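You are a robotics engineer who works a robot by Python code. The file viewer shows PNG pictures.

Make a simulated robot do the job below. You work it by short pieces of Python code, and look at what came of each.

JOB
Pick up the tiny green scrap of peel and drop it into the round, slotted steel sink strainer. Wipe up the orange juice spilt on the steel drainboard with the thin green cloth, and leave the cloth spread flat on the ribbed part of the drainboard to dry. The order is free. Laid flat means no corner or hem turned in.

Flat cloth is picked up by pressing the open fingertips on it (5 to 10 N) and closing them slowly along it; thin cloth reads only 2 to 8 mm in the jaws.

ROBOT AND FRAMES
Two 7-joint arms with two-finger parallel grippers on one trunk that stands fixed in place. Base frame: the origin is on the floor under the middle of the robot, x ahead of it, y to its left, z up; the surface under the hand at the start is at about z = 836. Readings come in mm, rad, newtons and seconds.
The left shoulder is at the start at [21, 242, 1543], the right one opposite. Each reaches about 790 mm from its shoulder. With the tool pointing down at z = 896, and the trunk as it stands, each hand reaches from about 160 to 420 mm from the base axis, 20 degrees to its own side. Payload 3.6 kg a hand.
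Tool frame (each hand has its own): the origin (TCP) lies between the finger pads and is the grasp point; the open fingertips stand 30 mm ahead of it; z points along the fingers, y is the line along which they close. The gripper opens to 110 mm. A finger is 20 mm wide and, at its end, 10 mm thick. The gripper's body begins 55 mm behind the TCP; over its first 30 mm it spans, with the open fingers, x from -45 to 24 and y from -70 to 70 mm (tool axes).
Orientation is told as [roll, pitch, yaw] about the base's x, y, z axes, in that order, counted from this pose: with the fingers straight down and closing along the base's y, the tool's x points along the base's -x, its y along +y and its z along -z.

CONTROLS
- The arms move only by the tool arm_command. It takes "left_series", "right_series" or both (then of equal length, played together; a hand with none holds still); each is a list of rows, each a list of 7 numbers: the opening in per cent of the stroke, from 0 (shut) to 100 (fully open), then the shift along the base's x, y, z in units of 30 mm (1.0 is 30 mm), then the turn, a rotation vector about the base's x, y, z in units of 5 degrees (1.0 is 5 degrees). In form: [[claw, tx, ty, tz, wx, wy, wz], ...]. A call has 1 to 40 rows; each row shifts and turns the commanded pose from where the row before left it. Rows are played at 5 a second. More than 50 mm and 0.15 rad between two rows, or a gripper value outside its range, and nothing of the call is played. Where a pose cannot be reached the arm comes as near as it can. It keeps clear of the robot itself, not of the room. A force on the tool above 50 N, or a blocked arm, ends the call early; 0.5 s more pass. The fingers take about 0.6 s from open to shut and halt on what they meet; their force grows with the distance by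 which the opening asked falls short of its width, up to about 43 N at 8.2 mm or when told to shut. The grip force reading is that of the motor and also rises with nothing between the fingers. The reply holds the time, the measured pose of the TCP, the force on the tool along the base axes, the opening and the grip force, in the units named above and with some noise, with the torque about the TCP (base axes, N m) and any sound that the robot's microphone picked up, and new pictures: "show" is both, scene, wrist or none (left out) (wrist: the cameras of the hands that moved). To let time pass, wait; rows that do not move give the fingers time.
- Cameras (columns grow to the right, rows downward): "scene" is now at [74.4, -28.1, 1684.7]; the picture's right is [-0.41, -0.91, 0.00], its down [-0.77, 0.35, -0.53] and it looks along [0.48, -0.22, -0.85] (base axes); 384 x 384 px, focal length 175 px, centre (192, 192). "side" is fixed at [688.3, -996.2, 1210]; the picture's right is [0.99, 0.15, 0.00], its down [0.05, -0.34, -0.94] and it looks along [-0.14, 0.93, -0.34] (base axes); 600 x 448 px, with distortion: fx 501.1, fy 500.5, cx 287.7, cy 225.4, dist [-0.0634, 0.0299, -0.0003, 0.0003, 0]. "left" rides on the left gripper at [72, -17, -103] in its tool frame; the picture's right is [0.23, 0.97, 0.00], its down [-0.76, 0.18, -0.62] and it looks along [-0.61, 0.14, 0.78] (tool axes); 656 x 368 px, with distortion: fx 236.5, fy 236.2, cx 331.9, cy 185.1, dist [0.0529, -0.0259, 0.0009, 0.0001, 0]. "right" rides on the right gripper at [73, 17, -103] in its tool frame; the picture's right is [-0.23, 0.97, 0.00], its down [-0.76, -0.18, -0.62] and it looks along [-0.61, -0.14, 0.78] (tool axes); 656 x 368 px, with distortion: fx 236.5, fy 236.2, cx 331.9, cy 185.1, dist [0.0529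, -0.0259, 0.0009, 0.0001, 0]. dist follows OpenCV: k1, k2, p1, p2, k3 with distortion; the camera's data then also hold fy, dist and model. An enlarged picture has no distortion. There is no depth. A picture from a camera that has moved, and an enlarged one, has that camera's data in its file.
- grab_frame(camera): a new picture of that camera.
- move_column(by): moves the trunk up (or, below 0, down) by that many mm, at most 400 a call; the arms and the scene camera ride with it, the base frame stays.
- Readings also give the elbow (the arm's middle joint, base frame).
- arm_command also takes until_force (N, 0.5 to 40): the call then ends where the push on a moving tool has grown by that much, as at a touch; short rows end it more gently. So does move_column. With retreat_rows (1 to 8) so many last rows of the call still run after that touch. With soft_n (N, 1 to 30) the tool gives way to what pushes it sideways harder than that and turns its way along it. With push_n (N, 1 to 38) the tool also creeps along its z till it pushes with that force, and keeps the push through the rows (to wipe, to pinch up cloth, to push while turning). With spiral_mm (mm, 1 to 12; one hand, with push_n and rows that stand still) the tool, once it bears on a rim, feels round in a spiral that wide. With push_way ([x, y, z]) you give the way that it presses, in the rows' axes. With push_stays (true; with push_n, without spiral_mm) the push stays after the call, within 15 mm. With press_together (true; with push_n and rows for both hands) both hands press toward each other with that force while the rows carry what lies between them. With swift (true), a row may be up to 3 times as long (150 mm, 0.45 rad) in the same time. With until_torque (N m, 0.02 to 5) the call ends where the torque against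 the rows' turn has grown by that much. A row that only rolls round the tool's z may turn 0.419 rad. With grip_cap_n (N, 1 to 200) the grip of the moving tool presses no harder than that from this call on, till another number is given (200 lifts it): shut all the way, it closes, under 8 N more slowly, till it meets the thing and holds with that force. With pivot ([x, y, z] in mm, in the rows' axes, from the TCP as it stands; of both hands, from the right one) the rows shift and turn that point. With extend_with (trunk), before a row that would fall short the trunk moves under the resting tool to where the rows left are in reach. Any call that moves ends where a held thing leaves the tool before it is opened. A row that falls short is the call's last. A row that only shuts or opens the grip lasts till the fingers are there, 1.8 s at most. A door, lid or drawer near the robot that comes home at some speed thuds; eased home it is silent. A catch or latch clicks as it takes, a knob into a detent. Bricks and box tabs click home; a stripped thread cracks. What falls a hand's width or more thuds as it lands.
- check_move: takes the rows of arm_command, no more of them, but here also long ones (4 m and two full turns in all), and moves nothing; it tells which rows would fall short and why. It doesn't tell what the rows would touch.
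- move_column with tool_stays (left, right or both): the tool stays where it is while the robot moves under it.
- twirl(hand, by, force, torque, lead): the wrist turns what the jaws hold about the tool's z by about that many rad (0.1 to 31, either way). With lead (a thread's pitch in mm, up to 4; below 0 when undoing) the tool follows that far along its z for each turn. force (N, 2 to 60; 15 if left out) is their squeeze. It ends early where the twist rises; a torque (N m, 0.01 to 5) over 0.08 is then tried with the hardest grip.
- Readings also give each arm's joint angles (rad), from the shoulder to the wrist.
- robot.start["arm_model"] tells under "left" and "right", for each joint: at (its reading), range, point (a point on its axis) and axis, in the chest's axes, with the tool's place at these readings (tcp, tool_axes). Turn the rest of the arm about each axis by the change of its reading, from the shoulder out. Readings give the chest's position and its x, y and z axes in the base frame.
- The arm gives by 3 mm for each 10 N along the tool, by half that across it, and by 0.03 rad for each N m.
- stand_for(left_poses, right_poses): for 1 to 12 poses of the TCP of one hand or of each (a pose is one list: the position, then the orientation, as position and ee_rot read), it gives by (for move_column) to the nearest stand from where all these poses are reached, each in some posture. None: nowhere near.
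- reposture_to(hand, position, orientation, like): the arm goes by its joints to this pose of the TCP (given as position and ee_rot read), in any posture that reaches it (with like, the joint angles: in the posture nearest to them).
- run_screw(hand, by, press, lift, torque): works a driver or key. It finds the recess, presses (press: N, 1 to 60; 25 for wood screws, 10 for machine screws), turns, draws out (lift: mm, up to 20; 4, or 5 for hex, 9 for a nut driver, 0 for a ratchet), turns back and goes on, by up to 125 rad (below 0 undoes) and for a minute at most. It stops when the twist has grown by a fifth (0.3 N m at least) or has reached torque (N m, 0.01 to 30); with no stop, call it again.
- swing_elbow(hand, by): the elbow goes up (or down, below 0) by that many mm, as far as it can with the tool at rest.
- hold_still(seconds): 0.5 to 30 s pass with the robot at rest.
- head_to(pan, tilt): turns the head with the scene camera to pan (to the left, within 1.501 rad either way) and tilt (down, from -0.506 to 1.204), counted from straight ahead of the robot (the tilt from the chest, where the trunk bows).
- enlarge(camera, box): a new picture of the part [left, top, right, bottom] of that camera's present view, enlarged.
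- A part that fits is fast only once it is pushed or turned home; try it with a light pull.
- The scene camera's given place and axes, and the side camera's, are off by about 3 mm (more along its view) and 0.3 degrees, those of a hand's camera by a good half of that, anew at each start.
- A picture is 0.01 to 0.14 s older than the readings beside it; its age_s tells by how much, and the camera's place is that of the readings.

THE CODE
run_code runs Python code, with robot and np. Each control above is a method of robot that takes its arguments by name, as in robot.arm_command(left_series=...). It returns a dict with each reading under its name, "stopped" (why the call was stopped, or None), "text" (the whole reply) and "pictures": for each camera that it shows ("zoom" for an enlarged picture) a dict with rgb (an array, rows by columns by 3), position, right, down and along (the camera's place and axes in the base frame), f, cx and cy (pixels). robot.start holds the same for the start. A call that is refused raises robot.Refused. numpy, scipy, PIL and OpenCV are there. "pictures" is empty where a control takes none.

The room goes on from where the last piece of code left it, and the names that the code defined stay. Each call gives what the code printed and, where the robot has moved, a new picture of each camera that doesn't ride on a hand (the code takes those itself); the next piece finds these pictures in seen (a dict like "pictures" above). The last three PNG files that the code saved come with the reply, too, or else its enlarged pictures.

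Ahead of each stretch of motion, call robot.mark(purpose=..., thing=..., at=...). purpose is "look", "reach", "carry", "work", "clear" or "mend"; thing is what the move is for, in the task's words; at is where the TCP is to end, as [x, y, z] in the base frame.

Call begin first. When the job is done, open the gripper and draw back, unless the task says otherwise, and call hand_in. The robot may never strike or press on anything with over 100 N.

Request:
begin()

```text
The code runs in /workdir/runs/start0.
clock: 0.0
left_position: [339.8, 398.0, 1070.9]
left_ee_rot: [0.001, 0.002, 0.001]
left_ft_force: [-0.5, 0.3, 0.5]
left_torque: [0.0, -0.01, -0.02]
left_finger_gap: 110.3
left_grasp_force: 0.0
left_joint angles: [0.068, 0.164, 0.337, 1.63, 0.894, -2.171, 0.433]
left_elbow: [67.0, 300.8, 1237.0]
right_position: [369.5, -298.0, 1139.3]
right_ee_rot: [0.0, 0.001, -0.001]
right_ft_force: [-0.2, -1.1, 0.3]
right_torque: [0.0, 0.0, -0.01]
right_finger_gap: 110.1
right_grasp_force: 0.1
right_joint angles: [0.183, -0.096, 0.265, 1.831, 1.92, 2.608, 1.765]
right_elbow: [105.5, -220.7, 1239.0]
trunk travel left (down, up): [-656.0, 107.0]
chest position: [1.4, 1.3, 1542.8]
chest axes: [[1.0, 0.0, -0.0029], [0.0, 1.0, -0.0001], [0.0029, 0.0001, 1.0]]
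head pan, tilt: [-0.422, 1.014]
at 0 s; pictures: scene, side
```

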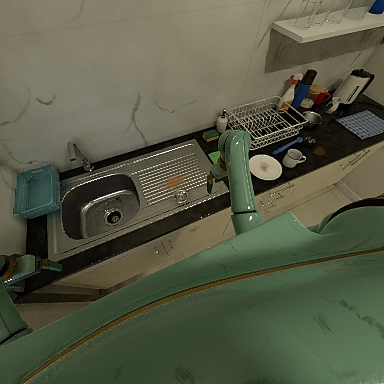

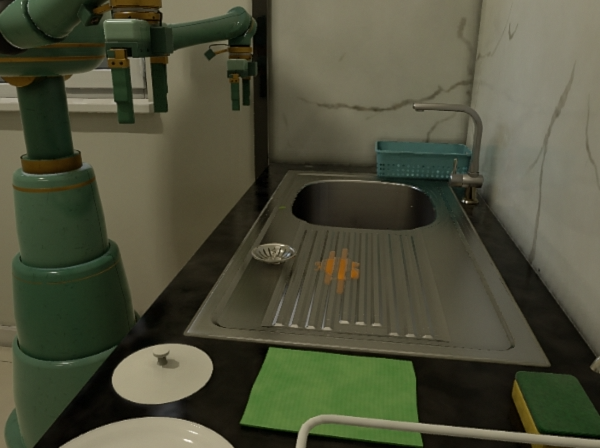

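```python
from PIL import Image
import numpy as np
print(robot.start.keys())
print(robot.start['text'])
for k,v in robot.start['pictures'].items():
    print(k,{a:b for a,b in v.items() if a!='rgb'})
def save(p,name): Image.fromarray(np.asarray(p['rgb']).astype(np.uint8)).save(name)
z1=robot.enlarge(camera='scene',box=[40,130,150,260]); 
z2=robot.enlarge(camera='scene',box=[125,125,245,235])
z3=robot.enlarge(camera='side',box=[180,150,560,448])
for i,z in enumerate([z1,z2,z3]):
    p=z['pictures']['zoom']; print({a:b for a,b in p.items() if a!='rgb'}, p['rgb'].shape); save(p,f'z{i}.png')
```

```text
dict_keys(['stopped', 'text', 'clock', 'left_position', 'left_ee_rot', 'left_ft_force', 'left_torque', 'left_finger_gap', 'left_grasp_force', 'left_joint angles', 'left_elbow', 'right_position', 'right_ee_rot', 'right_ft_force', 'right_torque', 'right_finger_gap', 'right_grasp_force', 'right_joint angles', 'right_elbow', 'trunk travel left (down, up)', 'chest position', 'chest axes', 'head pan, tilt', 'pictures', 'arm_model'])
clock: 0.0
left_position: [339.8, 398.0, 1070.9]
left_ee_rot: [0.001, 0.002, 0.001]
left_ft_force: [-0.5, 0.3, 0.5]
left_torque: [0.0, -0.01, -0.02]
left_finger_gap: 110.3
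left_grasp_force: 0.0
left_joint angles: [0.068, 0.164, 0.337, 1.63, 0.894, -2.171, 0.433]
left_elbow: [67.0, 300.8, 1237.0]
right_position: [369.5, -298.0, 1139.3]
right_ee_rot: [0.0, 0.001, -0.001]
right_ft_force: [-0.2, -1.1, 0.3]
right_torque: [0.0, 0.0, -0.01]
right_finger_gap: 110.1
right_grasp_force: 0.1
right_joint angles: [0.183, -0.096, 0.265, 1.831, 1.92, 2.608, 1.765]
right_elbow: [105.5, -220.7, 1239.0]
trunk travel left (down, up): [-656.0, 107.0]
chest position: [1.4, 1.3, 1542.8]
chest axes: [[1.0, 0.0, -0.0029], [0.0, 1.0, -0.0001], [0.0029, 0.0001, 1.0]]
head pan, tilt: [-0.422, 1.014]
scene {'position': array([  74.4,  -28.1, 1684.7]), 'right': array([-4.099e-01, -9.121e-01,  2.000e-04]), 'down': array([-0.7747,  0.348 , -0.5279]), 'along': array([ 0.4815, -0.2165, -0.8493]), 'f': 174.6, 'cx': 192.0, 'cy': 192.0, 'age_s': 0.028}
right {'position': array([ 296.7, -281.1, 1242.8]), 'right': array([2.275e-01, 9.738e-01, 1.000e-04]), 'down': array([ 0.7625, -0.1782,  0.6219]), 'along': array([ 0.6057, -0.1415, -0.7831]), 'f': 236.5, 'cx': 331.9, 'cy': 185.1, 'fy': 236.2, 'dist': array([ 0.0529, -0.0259,  0.0009,  0.0001,  0.    ]), 'model': 'radial', 'age_s': 0.027}
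left {'position': array([ 269.7,  380.6, 1173.7]), 'right': array([-2.247e-01,  9.745e-01, -1.000e-04]), 'down': array([0.762 , 0.1758, 0.6232]), 'along': array([ 0.6073,  0.1399, -0.782 ]), 'f': 236.5, 'cx': 331.9, 'cy': 185.1, 'fy': 236.2, 'dist': array([ 0.0529, -0.0259,  0.0009,  0.0001,  0.    ]), 'model': 'radial', 'age_s': 0.017}
side {'position': array([ 688.3, -996.2, 1210. ]), 'right': array([0.9883, 0.1524, 0.    ]), 'down': array([ 0.0519, -0.3367, -0.9402]), 'along': array([-0.1433,  0.9292, -0.3407]), 'f': 501.1, 'cx': 287.7, 'cy': 225.4, 'fy': 500.5, 'dist': array([-0.0634,  0.0299, -0.0003,  0.0003,  0.    ]), 'model': 'radial', 'age_s': 0.067}
{'position': array([  74.4,  -28.1, 1684.7]), 'right': array([-4.099e-01, -9.121e-01,  2.000e-04]), 'down': array([-0.7747,  0.348 , -0.5279]), 'along': array([ 0.4815, -0.2165, -0.8493]), 'f': 515.7, 'cx': 478.5, 'cy': 183.1, 'age_s': 0.028} (384, 384, 3)
{'position': array([  74.4,  -28.1, 1684.7]), 'right': array([-4.099e-01, -9.121e-01,  2.000e-04]), 'down': array([-0.7747,  0.348 , -0.5279]), 'along': array([ 0.4815, -0.2165, -0.8493]), 'f': 558.6, 'cx': 214.4, 'cy': 230.4, 'age_s': 0.028} (384, 384, 3)
{'position': array([ 688.3, -996.2, 1210. ]), 'right': array([0.9883, 0.1524, 0.    ]), 'down': array([ 0.0519, -0.3367, -0.9402]), 'along': array([-0.1433,  0.9292, -0.3407]), 'f': 733.3, 'cx': 175.7, 'cy': 112.2, 'age_s': 0.067} (447, 600, 3)
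at 0 s; pictures: z0.png, z1.png, z2.png
```

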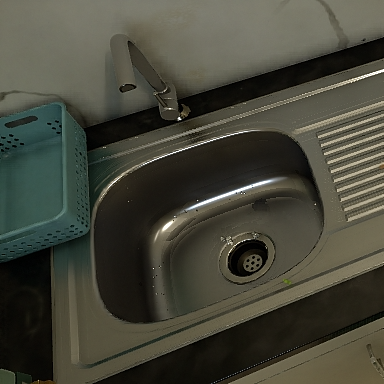

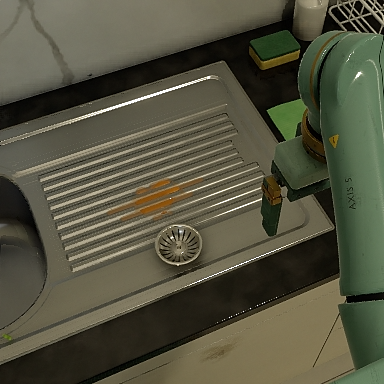

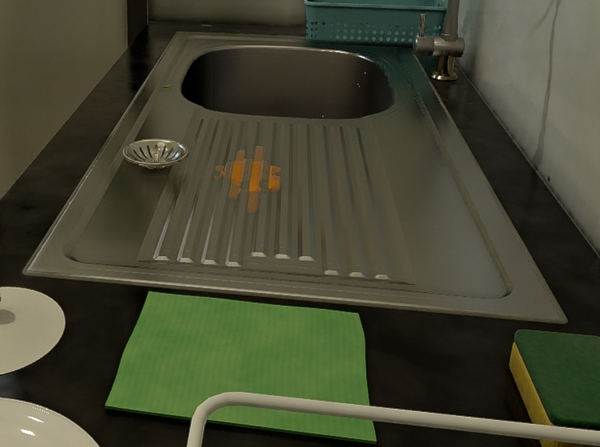

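```python
import cv2
def ray(p,u,v):
    if 'dist' in p:
        K=np.array([[p['f'],0,p['cx']],[0,p.get('fy',p['f']),p['cy']],[0,0,1]])
        x,y=cv2.undistortPoints(np.array([[[u,v]]],float),K,np.array(p['dist']))[0,0]
    else:
        x=(u-p['cx'])/p['f']; y=(v-p['cy'])/p['f']
    d=x*np.array(p['right'])+y*np.array(p['down'])+np.array(p['along'])
    return np.array(p['position'],float), d/np.linalg.norm(d)
def onz(p,u,v,z):
    o,d=ray(p,u,v); return o+d*(z-o[2])/d[2]
def tri(*obs):
    A=np.zeros((3,3));b=np.zeros(3);rs=[]
    for p,u,v in obs:
        o,d=ray(p,u,v);M=np.eye(3)-np.outer(d,d);A+=M;b+=M@o;rs.append((o,M))
    X=np.linalg.solve(A,b)
    return X.round(1),[round(float(np.linalg.norm(M@(X-o))),1) for o,M in rs]
def proj(p,X):
    d=np.array(X,float)-p['position']
    c=np.array([d@p['right'],d@p['down'],d@p['along']])
    if 'dist' in p:
        K=np.array([[p['f'],0,p['cx']],[0,p.get('fy',p['f']),p['cy']],[0,0,1]])
        return cv2.projectPoints(c.reshape(1,3),np.zeros(3),np.zeros(3),K,np.array(p['dist']))[0][0,0]
    return np.array([p['cx']+p['f']*c[0]/c[2],p['cy']+p['f']*c[1]/c[2]])
def zoom(cam,box,name=None,scale=1):
    p=robot.enlarge(camera=cam,box=box)['pictures']['zoom']
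    if name:
        im=Image.fromarray(np.asarray(p['rgb']).astype(np.uint8))
        if scale!=1: im=im.resize((int(im.width*scale),int(im.height*scale)),Image.BICUBIC)
        im.save(name)
    return p
a1=zoom('scene',[90,195,154,259],'a1.png',2)
a2=zoom('side',[225,170,325,245],'a2.png',2)
a3=zoom('scene',[145,155,209,219],'a3.png',2)
for a in (a1,a2,a3): print({k:b for k,b in a.items() if k!='rgb'})
```

```text
{'position': array([  74.4,  -28.1, 1684.7]), 'right': array([-4.099e-01, -9.121e-01,  2.000e-04]), 'down': array([-0.7747,  0.348 , -0.5279]), 'along': array([ 0.4815, -0.2165, -0.8493]), 'f': 1047.5, 'cx': 612.0, 'cy': -18.0, 'age_s': 0.028}
{'position': array([ 688.3, -996.2, 1210. ]), 'right': array([0.9883, 0.1524, 0.    ]), 'down': array([ 0.0519, -0.3367, -0.9402]), 'along': array([-0.1433,  0.9292, -0.3407]), 'f': 2976.8, 'cx': 375.5, 'cy': 330.1, 'age_s': 0.067}
{'position': array([  74.4,  -28.1, 1684.7]), 'right': array([-4.099e-01, -9.121e-01,  2.000e-04]), 'down': array([-0.7747,  0.348 , -0.5279]), 'along': array([ 0.4815, -0.2165, -0.8493]), 'f': 1047.5, 'cx': 282.0, 'cy': 222.0, 'age_s': 0.028}
at 0 s; pictures: a1.png, a2.png, a3.png
```

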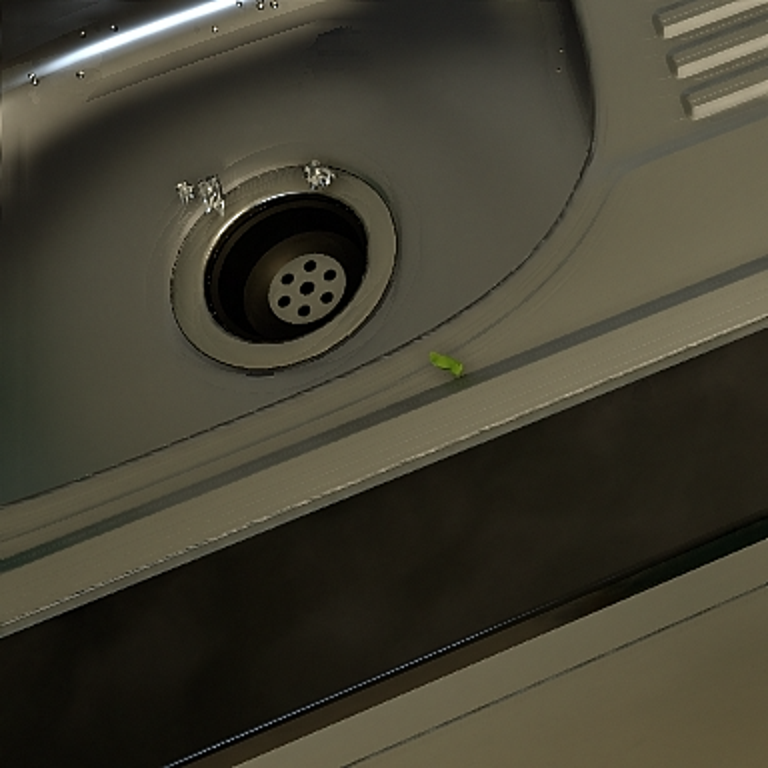

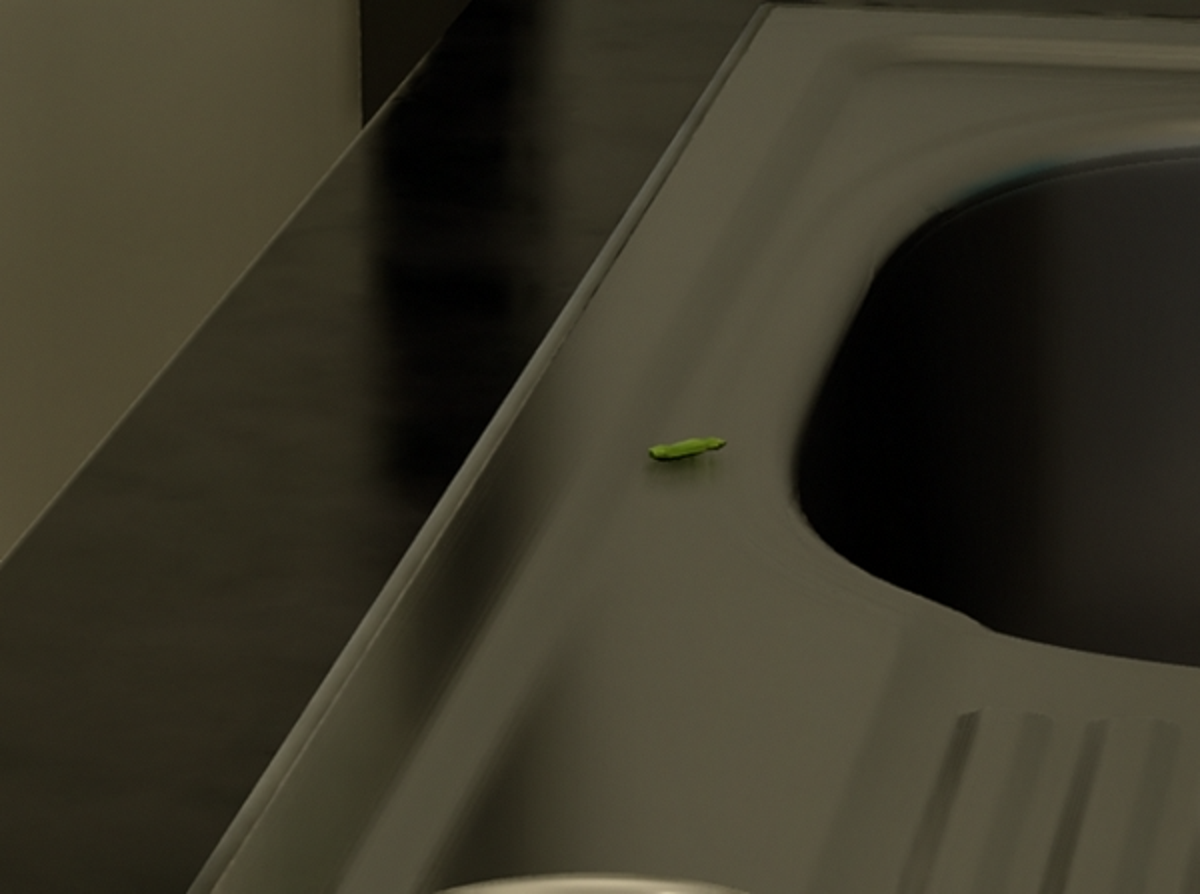

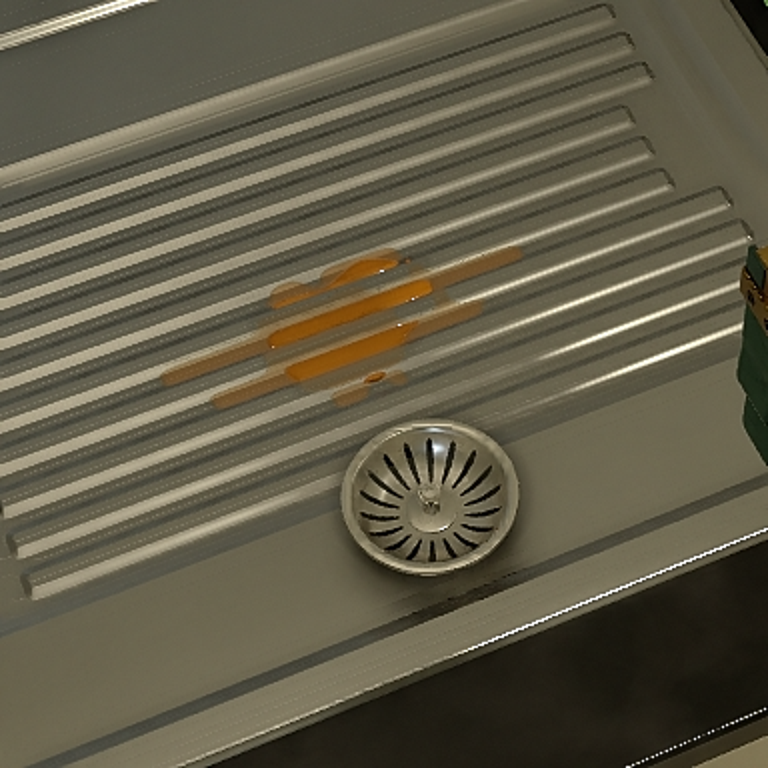

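```python
print('peel',tri((a1,446/2,363/2),(a2,687/2,448/2)))
print('peel ends',tri((a1,431/2,355/2),(a2,724/2,442/2)),tri((a1,463/2,372/2),(a2,650/2,454/2)))
b1=zoom('side',[230,215,380,327],'b1.png',2)
R0=robot.grab_frame(camera='right')['pictures']['right']
L0=robot.grab_frame(camera='left')['pictures']['left']
def save(p,name,scale=1):
    im=Image.fromarray(np.asarray(p['rgb']).astype(np.uint8))
    if scale!=1: im=im.resize((int(im.width*scale),int(im.height*scale)),Image.BICUBIC)
    im.save(name)
save(R0,'R0.png',2);save(L0,'L0.png',2)
```

```text
peel (array([502.9, 138.1, 840.9]), [3.1, 3.1])
peel ends (array([509.5, 143.3, 840.8]), [2.8, 2.8]) (array([496.2, 132.5, 841. ]), [2.9, 2.9])
at 0 s; pictures: b1.png, R0.png, L0.png
```

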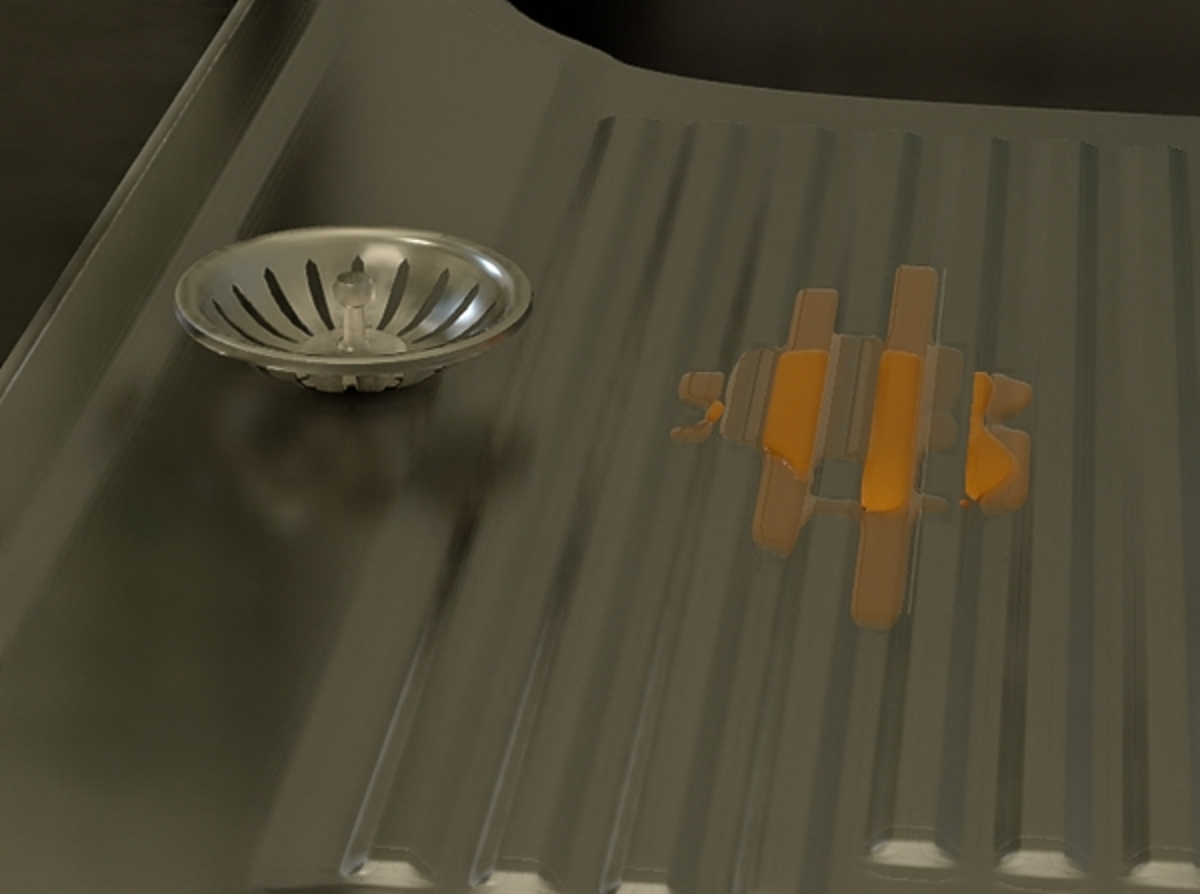

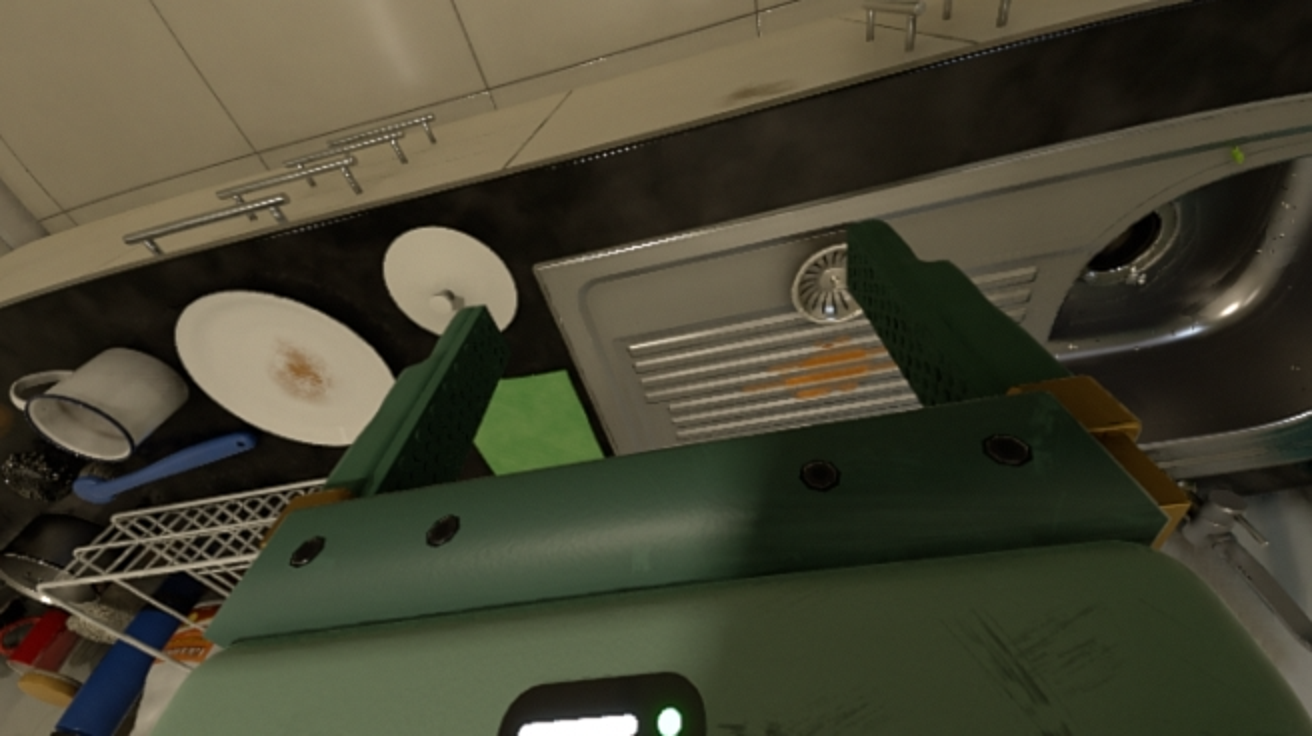

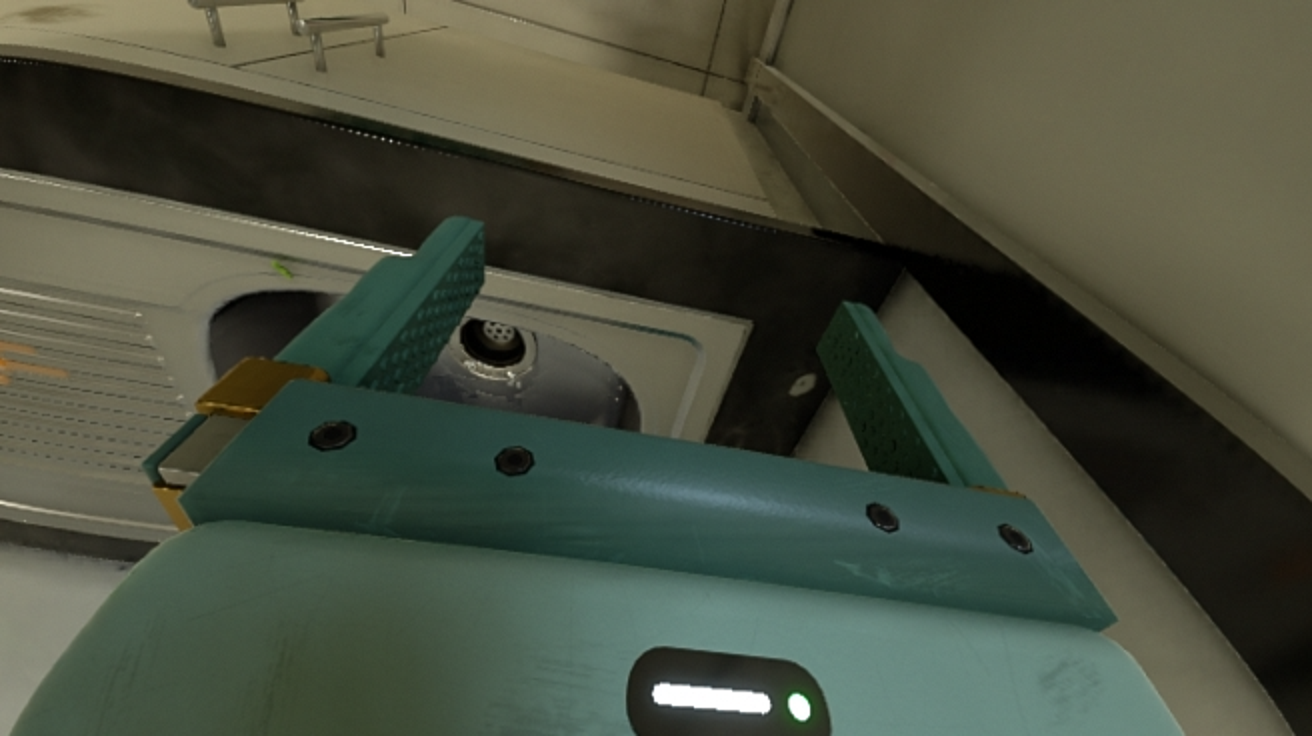

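```python
print('peel',tri((a1,446/2,363/2),(a2,687/2,448/2),(R0,1237/2,155/2),(L0,282/2,269/2)))
print('knob',tri((a3,429/2,496/2),(b1,353/2,288/2)))
c1=zoom('side',[220,310,440,448],'c1.png',2)
c2=zoom('right',[220,150,340,250],'c2.png',2)
c3=zoom('scene',[190,140,254,204],'c3.png',2)
```

```text
peel (array([501.1, 137.3, 839.9]), [5.3, 0.9, 1.8, 2.7])
knob (array([ 539. , -171.8,  858.4]), [3.4, 3.4])
at 0 s; pictures: c1.png, c2.png, c3.png
```

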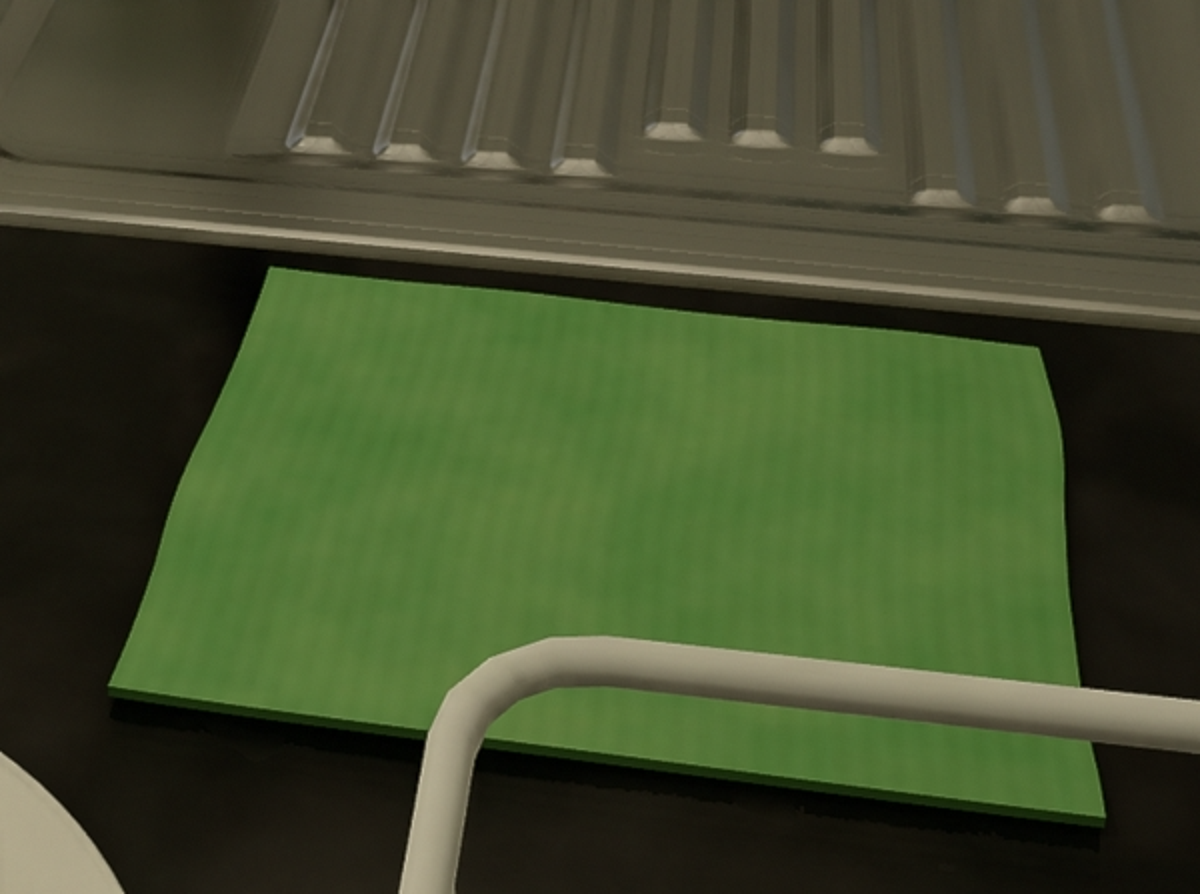

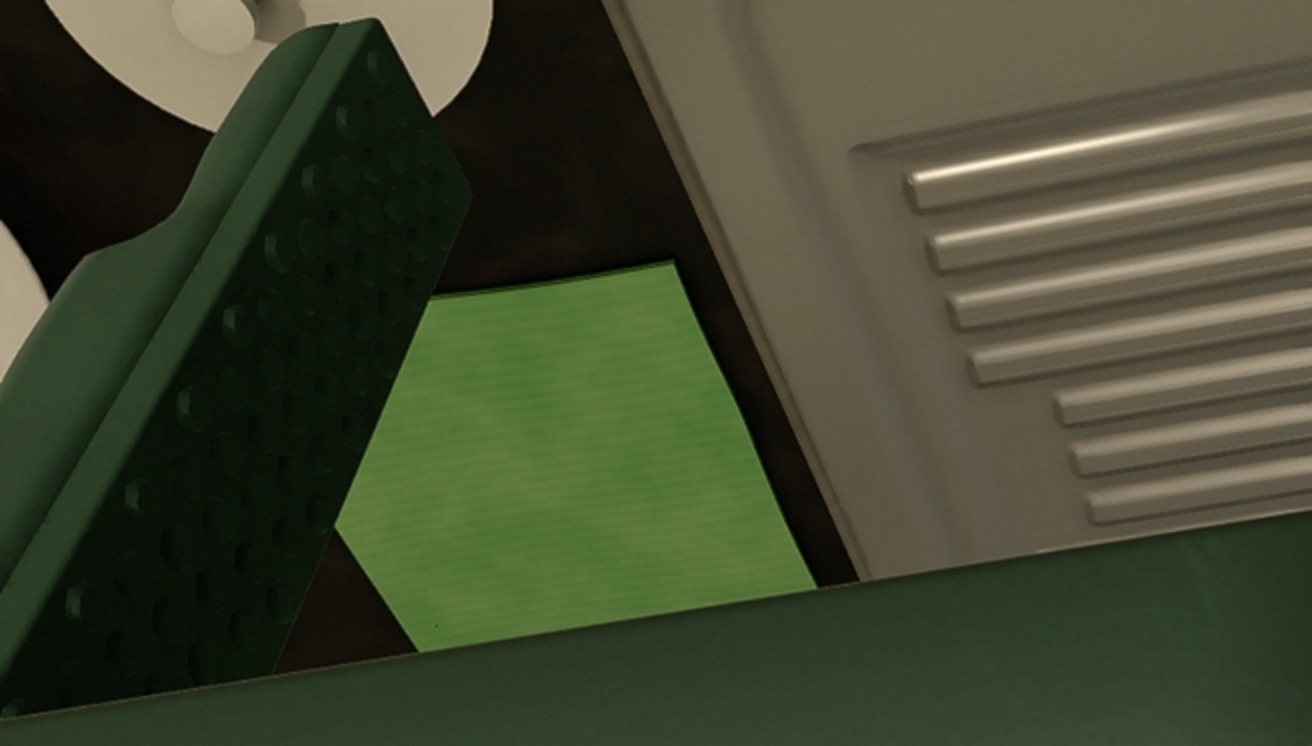

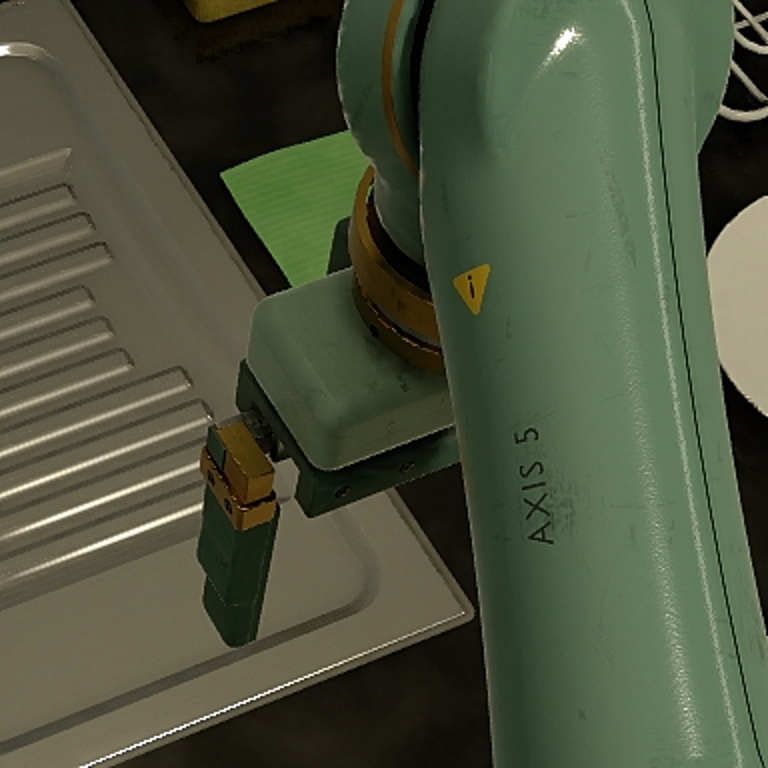

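```python
print('cloth near-left',tri((c1,270/2,267/2),(c2,675/2,262/2)))
print('cloth far-left',tri((c1,1039/2,347/2),(c3,221/2,175/2)))
for uv in [(270,267),(1039,347),(1105,818),(108,686)]:
    print(onz(c1,uv[0]/2,uv[1]/2,839).round(1))
print('rib1 end',tri((c1,318/2,140/2),(c2,914/2,190/2)))
print('rib4 end',tri((c1,580/2,161/2),(c2,975/2,367/2),(c3,186/2,377/2)))
print('rib7 end',tri((c1,848/2,140/2),(c2,1095/2,506/2),(c3,89/2,295/2)))
print('rib10 end',tri((c1,1125/2,207/2),(c3,70/2,192/2)))
def ortho(p,z,xr,yr,s=2.0,grid=50):
    xs=np.arange(xr[1],xr[0],-1/s); ys=np.arange(yr[1],yr[0],-1/s)
    Y,X=np.meshgrid(ys,xs)
    P=np.stack([X,Y,np.full_like(X,z)],-1)-p['position']
    c=np.stack([P@p['right'],P@p['down'],P@p['along']],-1)
    x=c[...,0]/c[...,2];y=c[...,1]/c[...,2]
    if 'dist' in p:
        k1,k2,p1,p2,k3=p['dist'];r2=x*x+y*y;f=1+k1*r2+k2*r2*r2
        bad=r2>3.2
        x,y=x*f+2*p1*x*y+p2*(r2+2*x*x),y*f+p1*(r2+2*y*y)+2*p2*x*y
        x[bad]=1e3
    u=(p['cx']+p['f']*x-0.5).astype(np.float32);v=(p['cy']+p.get('fy',p['f'])*y-0.5).astype(np.float32)
    u[c[...,2]<=0]=-10
    im=cv2.remap(np.asarray(p['rgb']).astype(np.uint8),u,v,cv2.INTER_CUBIC)
    if grid:
      for gx in range(int(np.ceil(xr[0]/grid)*grid),xr[1],grid):
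        r=int((xr[1]-gx)*s); cv2.line(im,(0,r),(12,r),(255,255,0),1); cv2.putText(im,str(gx),(14,r+4),0,0.4,(255,255,0),1)
        for gy in range(int(np.ceil(yr[0]/grid)*grid),yr[1],grid):
            cv2.drawMarker(im,(int((yr[1]-gy)*s),r),(255,255,0),0,5,1)
      for gy in range(int(np.ceil(yr[0]/grid)*grid),yr[1],grid):
        cc=int((yr[1]-gy)*s); cv2.putText(im,str(gy),(cc-12,12),0,0.4,(255,255,0),1)
    return im
d1=zoom('scene',[115,115,255,255]); d2=zoom('side',[130,150,530,448]); d3=zoom('right',[180,80,560,293])
for i,d in enumerate([d1,d2,d3]):
    Image.fromarray(ortho(d,838,(400,950),(-680,180),1.5)).save(f'o{i}.png')
```

```text
cloth near-left (array([ 581.3, -455.6,  843.8]), [0.1, 0.1])
cloth far-left (array([ 763.7, -457.9,  845.1]), [4.3, 4.3])
[ 579.8 -448.6  839. ]
[ 761.  -453.4  839. ]
[ 761.5 -597.4  839. ]
[ 575.3 -592.4  839. ]
rib1 end (array([ 579.5, -383.5,  834.8]), [0.9, 0.9])
rib4 end (array([ 651.7, -382.6,  835.8]), [2.1, 3.6, 5.6])
rib7 end (array([ 721.4, -360. ,  835.3]), [2.6, 3.6, 6.0])
rib10 end (array([ 792., -381.,  837.]), [4.9, 4.9])
at 0 s; pictures: o0.png, o1.png, o2.png
```

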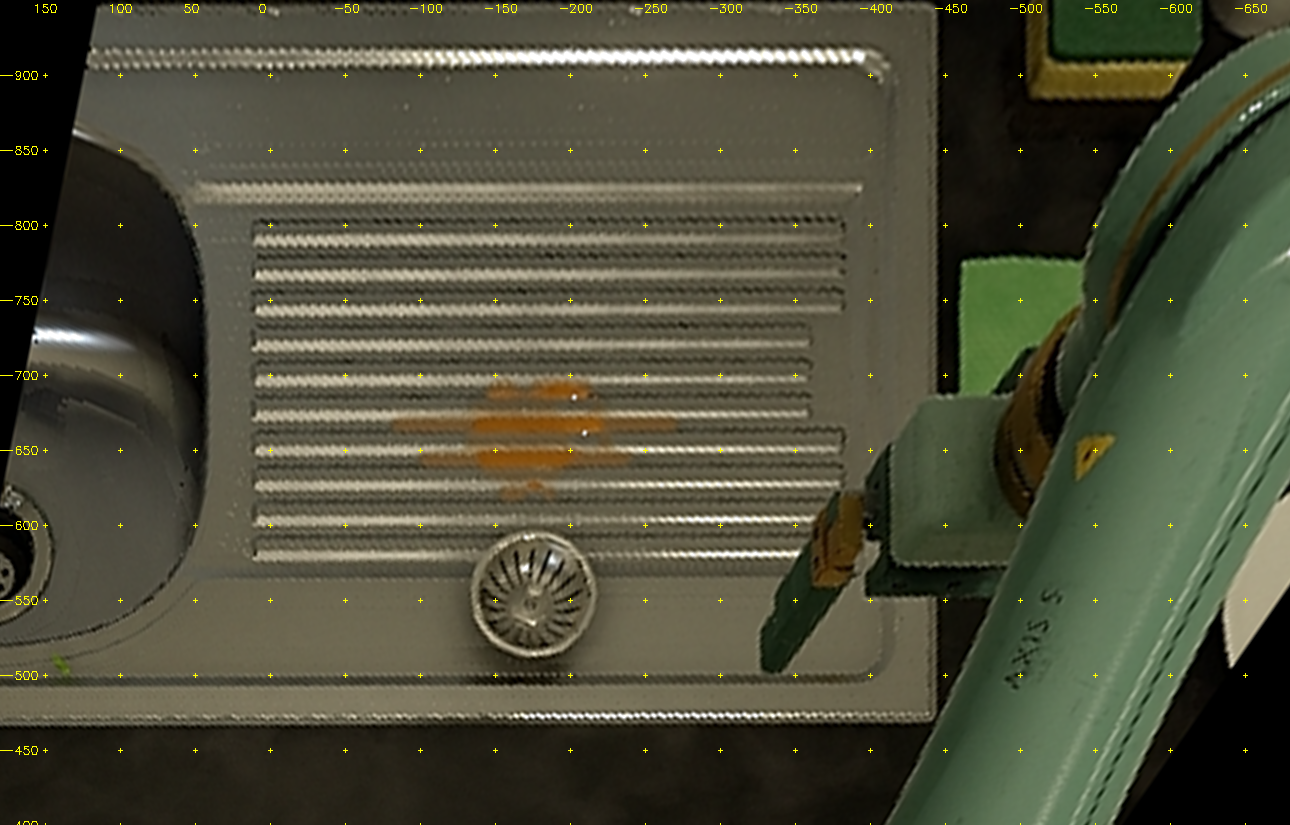

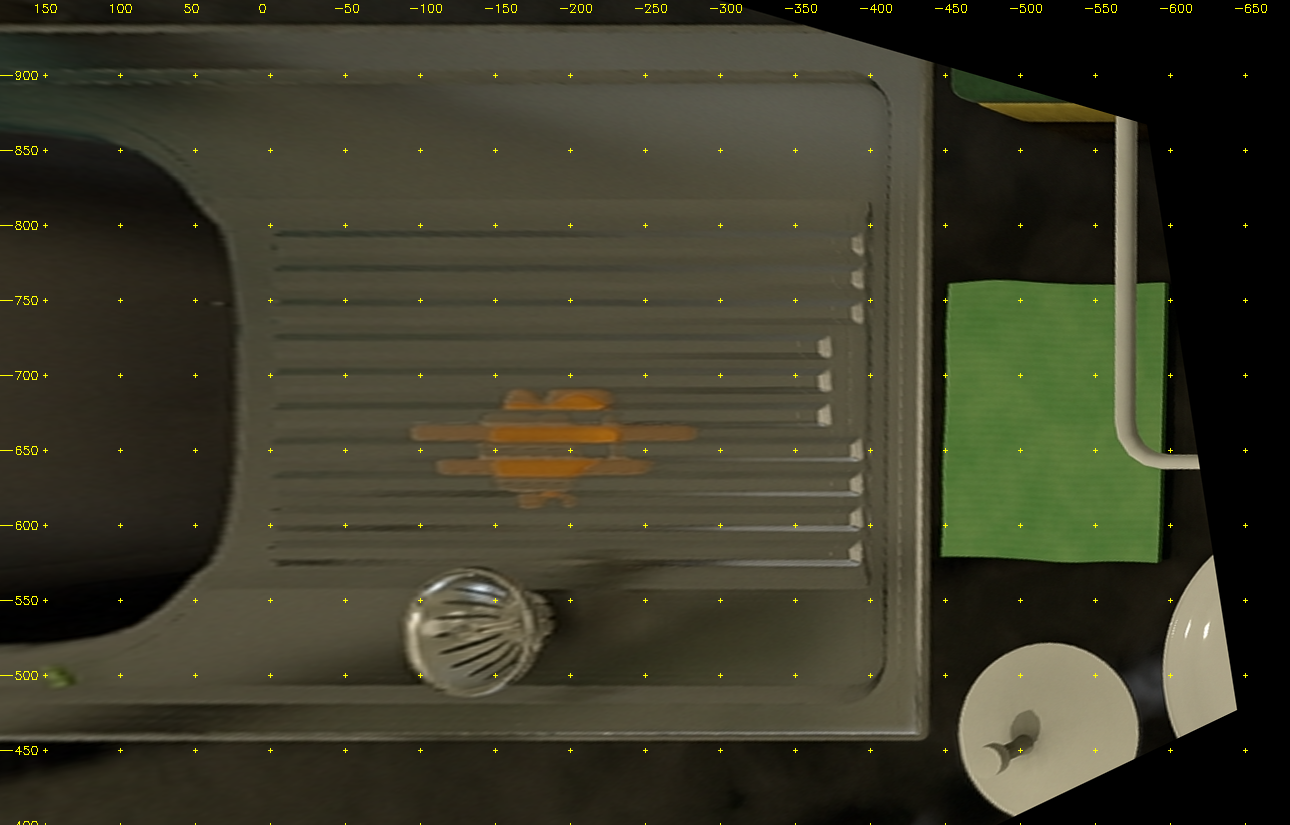

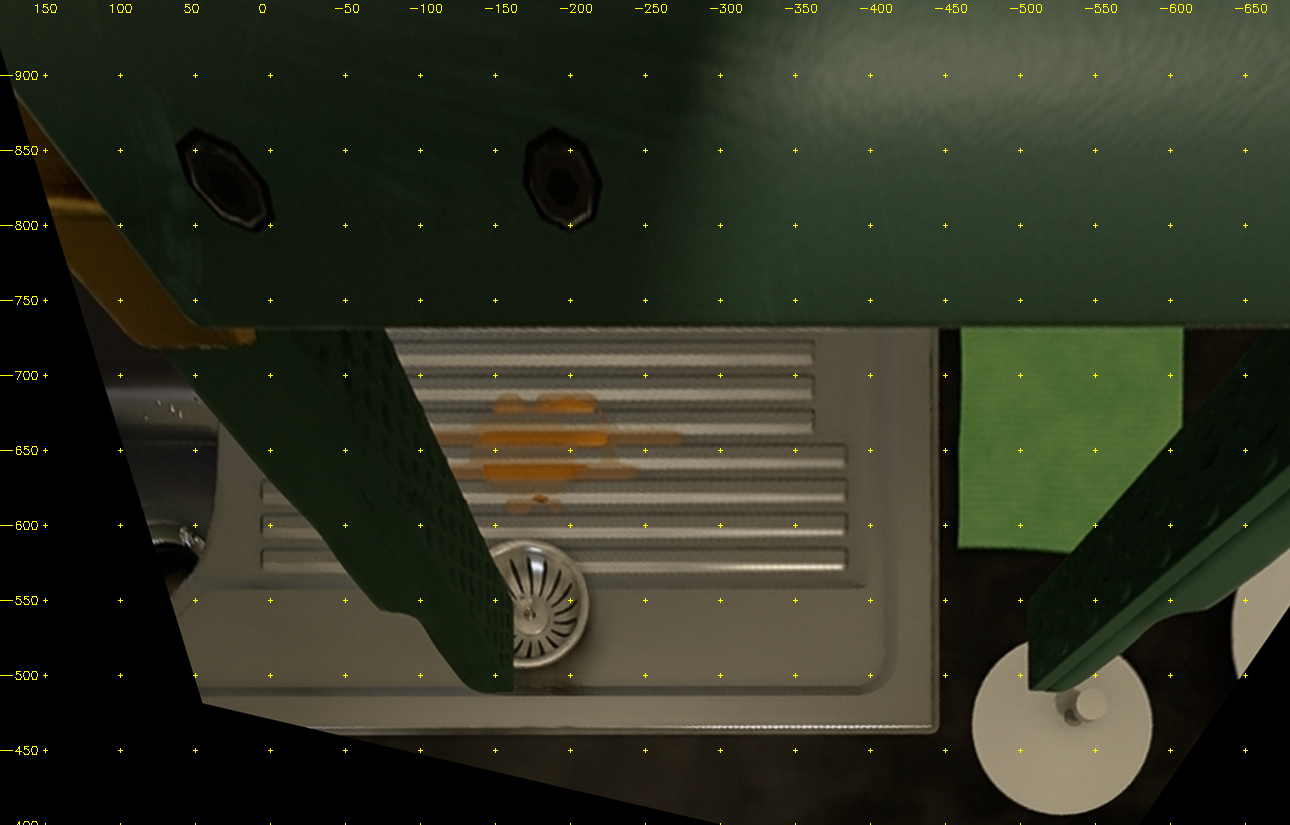

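```python
Lp=[[501,137,868,0,0,0.4],[536,-173,900,0,0,0],[501,137,960,0,0,0.4]]
Rp=[[670,-500,868,0,0,0],[670,-500,1000,0,0,0],[690,-60,864,0,0,0],[615,-60,864,0,0,0],[700,-100,1000,0,0,0]]
for a,b in [(Lp,None),(None,Rp),(Lp,Rp[:3])]:
    kw={}
    if a: kw['left_poses']=a
    if b: kw['right_poses']=b
    try: print(robot.stand_for(**kw)['text'])
    except Exception as e: print(e)
print(robot.start['arm_model'])
e1=zoom('scene',[200,85,320,205],'e1.png',2)
e2=zoom('right',[0,150,260,368],'e2.png',2)
```

```text
by: -600.0
by: None
by: None
{'left': {'at': [0.06772, 0.16441, 0.33702, 1.62996, 0.89396, -2.17102, 0.43232], 'range': [[-1.15192, 2.96706], [-0.40143, 2.56563], [-2.56563, 2.56563], [0.03491, 2.51327], [-2.86234, 2.86234], [-2.86234, 2.86234], [-3.00197, 3.00197]], 'point': [[19.6, 173.6, 0.3], [19.6, 241.6, 0.3], [25.9, 256.9, -91.9], [67.9, 302.2, -303.4], [157.4, 336.7, -315.6], [339.9, 398.5, -281.1], [340.1, 398.5, -336.1]], 'axis': [[0.0, -1.0, -0.0001], [0.9977, 0.0, 0.068], [-0.0671, -0.1637, 0.9842], [0.3403, -0.931, -0.1316], [-0.9323, -0.3159, -0.1761], [-0.3643, -0.7863, 0.499], [-0.003, -0.0001, 1.0]], 'slides': [False, False, False, False, False, False, False], 'tcp': [340.5, 398.5, -471.1], 'tool_axes': [[-1.0, 0.0001, -0.003], [0.0001, 1.0, 0.0001], [0.003, 0.0001, -1.0]]}, 'right': {'at': [0.18256, -0.09687, 0.26529, 1.83068, 1.91969, 2.60752, 1.76453], 'range': [[-1.15192, 2.96706], [-0.40143, 2.56563], [-2.56563, 2.56563], [0.03491, 2.51327], [-2.86234, 2.86234], [-2.86234, 2.86234], [-3.00197, 3.00197]], 'point': [[19.6, -173.8, 0.2], [19.6, -241.8, 0.2], [36.5, -232.7, -91.4], [103.9, -219.2, -300.7], [196.7, -244.0, -290.6], [368.1, -298.2, -212.9], [368.2, -298.2, -267.9]], 'axis': [[0.0, -1.0, -0.0001], [-0.9833, 0.0, -0.1818], [0.181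, 0.0968, -0.9787], [-0.2409, -0.9605, -0.1395], [0.875, -0.2771, 0.3969], [0.8507, 0.1673, -0.4984], [0.002, 0.0003, -1.0]], 'slides': [False, False, False, False, False, False, False], 'tcp': [368.5, -298.2, -402.9], 'tool_axes': [[-1.0, -0.0005, -0.002], [-0.0005, 1.0, 0.0003], [0.002, 0.0003, -1.0]]}}
at 0 s; pictures: scene, side, e1.png, e2.png
```

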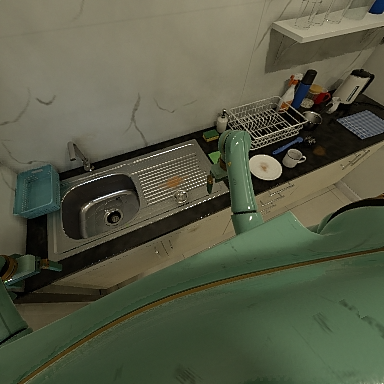

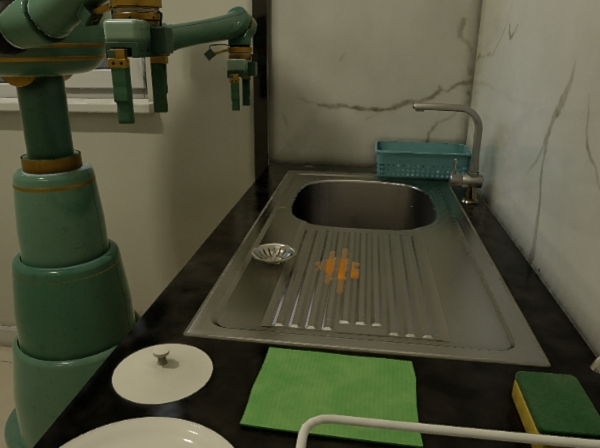

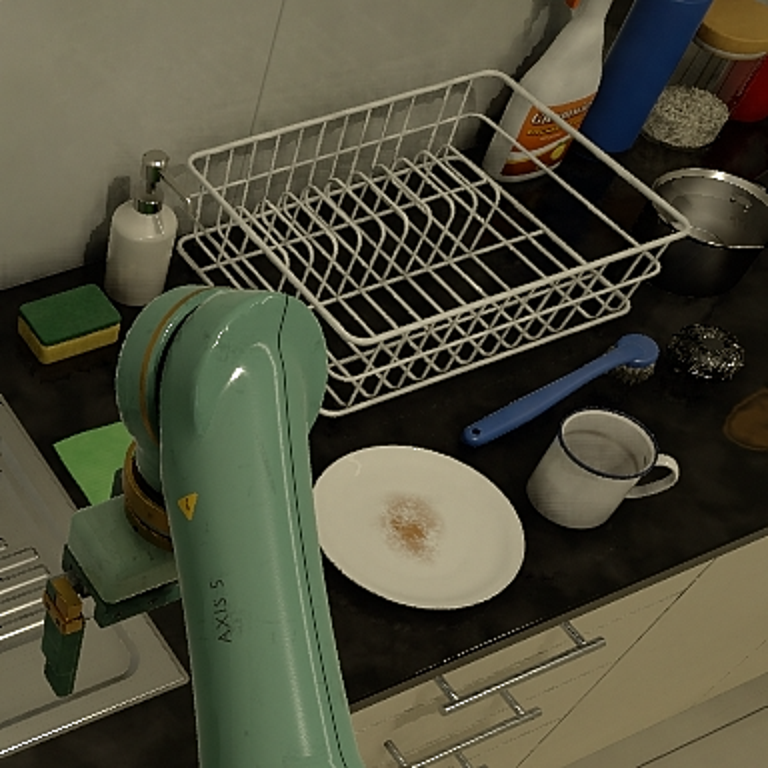

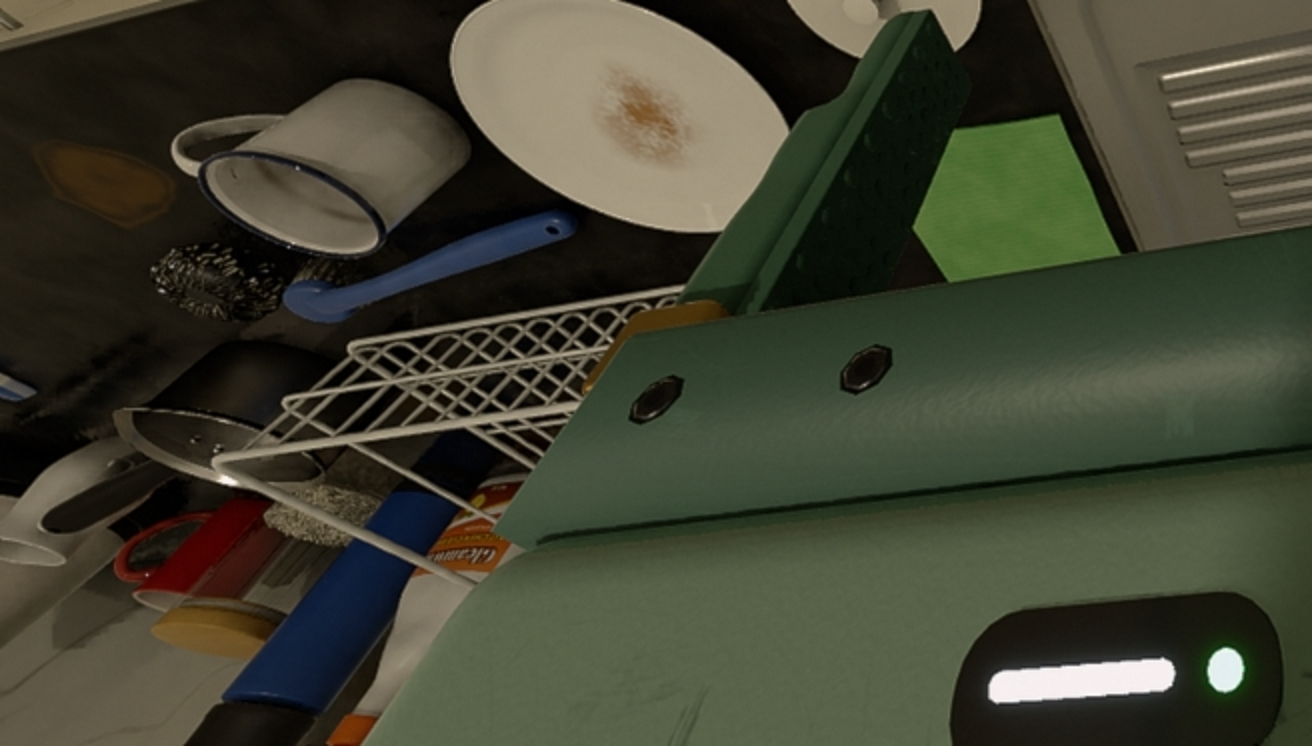

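```python
import time
def sf(L=None,R=None):
    kw={}
    if L: kw['left_poses']=[list(map(float,x)) for x in L]
    if R: kw['right_poses']=[list(map(float,x)) for x in R]
    return robot.stand_for(**kw)['by']
t=time.time()
for x in (450,500,550,580,600,620,650,680,700,750,800):
    print(x,[sf(R=[[x,-242,868,0,p,0]]) for p in (0,-0.3)],round(time.time()-t,1))
print('rack corner',tri((e1,362/2,343/2),(c1,510/2,680/2)))
```

```text
450 [-300.0, -200.0] 0.2
500 [-300.0, -300.0] 0.5
550 [-400.0, -300.0] 0.7
580 [-500.0, -400.0] 1.0
600 [-500.0, -400.0] 1.2
620 [-600.0, -400.0] 1.4
650 [-600.0, -500.0] 1.7
680 [-600.0, -600.0] 1.9
700 [-600.0, -600.0] 2.1
750 [None, -600.0] 2.4
800 [None, None] 2.6
rack corner (array([ 665.6, -719.2,  965. ]), [1.8, 1.8])
at 0 s; pictures: scene, side
```

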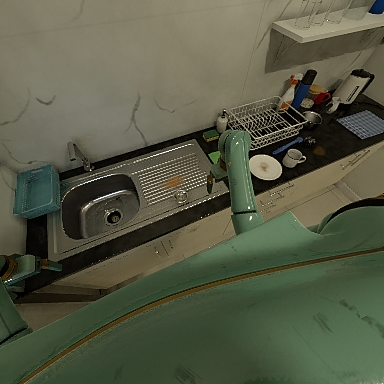

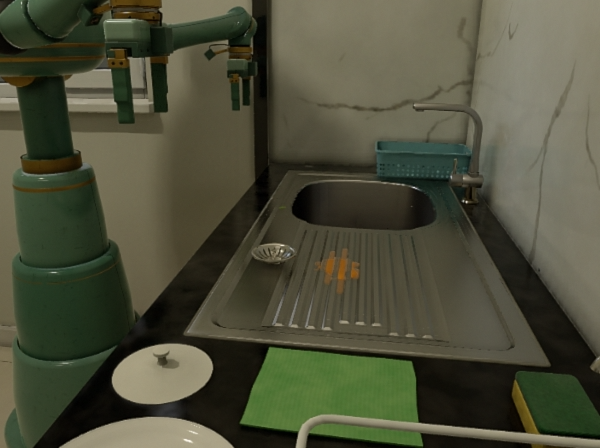

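```python
def maxx(hand,y,z,rot,lo=450,hi=900):
    f=lambda x: sf(**{hand:[[x,y,z,*rot]]})
    if f(lo) is None: return None
    while hi-lo>8:
        m=(lo+hi)/2
        if f(m) is None: hi=m
        else: lo=m
    return round(lo),f(lo)
for y in (-530,-480,-400,-242,-100,-30):
    print(y,[maxx('R',y,870,(0,p,0)) for p in (0,-0.15,-0.3)], maxx('R',y,980,(0,0,0)))
for y in (0,-100,-173,-250):
    print('L',y,[maxx('L',y,890,(0,p,0),lo=400) for p in (0,-0.3)])
```

```text
-530 [(654, -600.0), (682, -600.0), (710, -600.0)] (605, -500.0)
-480 [(675, -600.0), (703, -600.0), (738, -600.0)] (640, -600.0)
-400 [(710, -600.0), (738, -600.0), (766, -600.0)] (668, -600.0)
-242 [(731, -600.0), (759, -600.0), (788, -600.0)] (696, -600.0)
-100 [(710, -600.0), (738, -600.0), (773, -600.0)] (675, -600.0)
-30 [(689, -600.0), (717, -600.0), (745, -600.0)] (647, -600.0)
L 0 [(673, -600.0), (728, -600.0)]
L -100 [(611, -600.0), (666, -600.0)]
L -173 [(541, -600.0), (595, -600.0)]
L -250 [None, None]
at 0 s; pictures: scene, side
```

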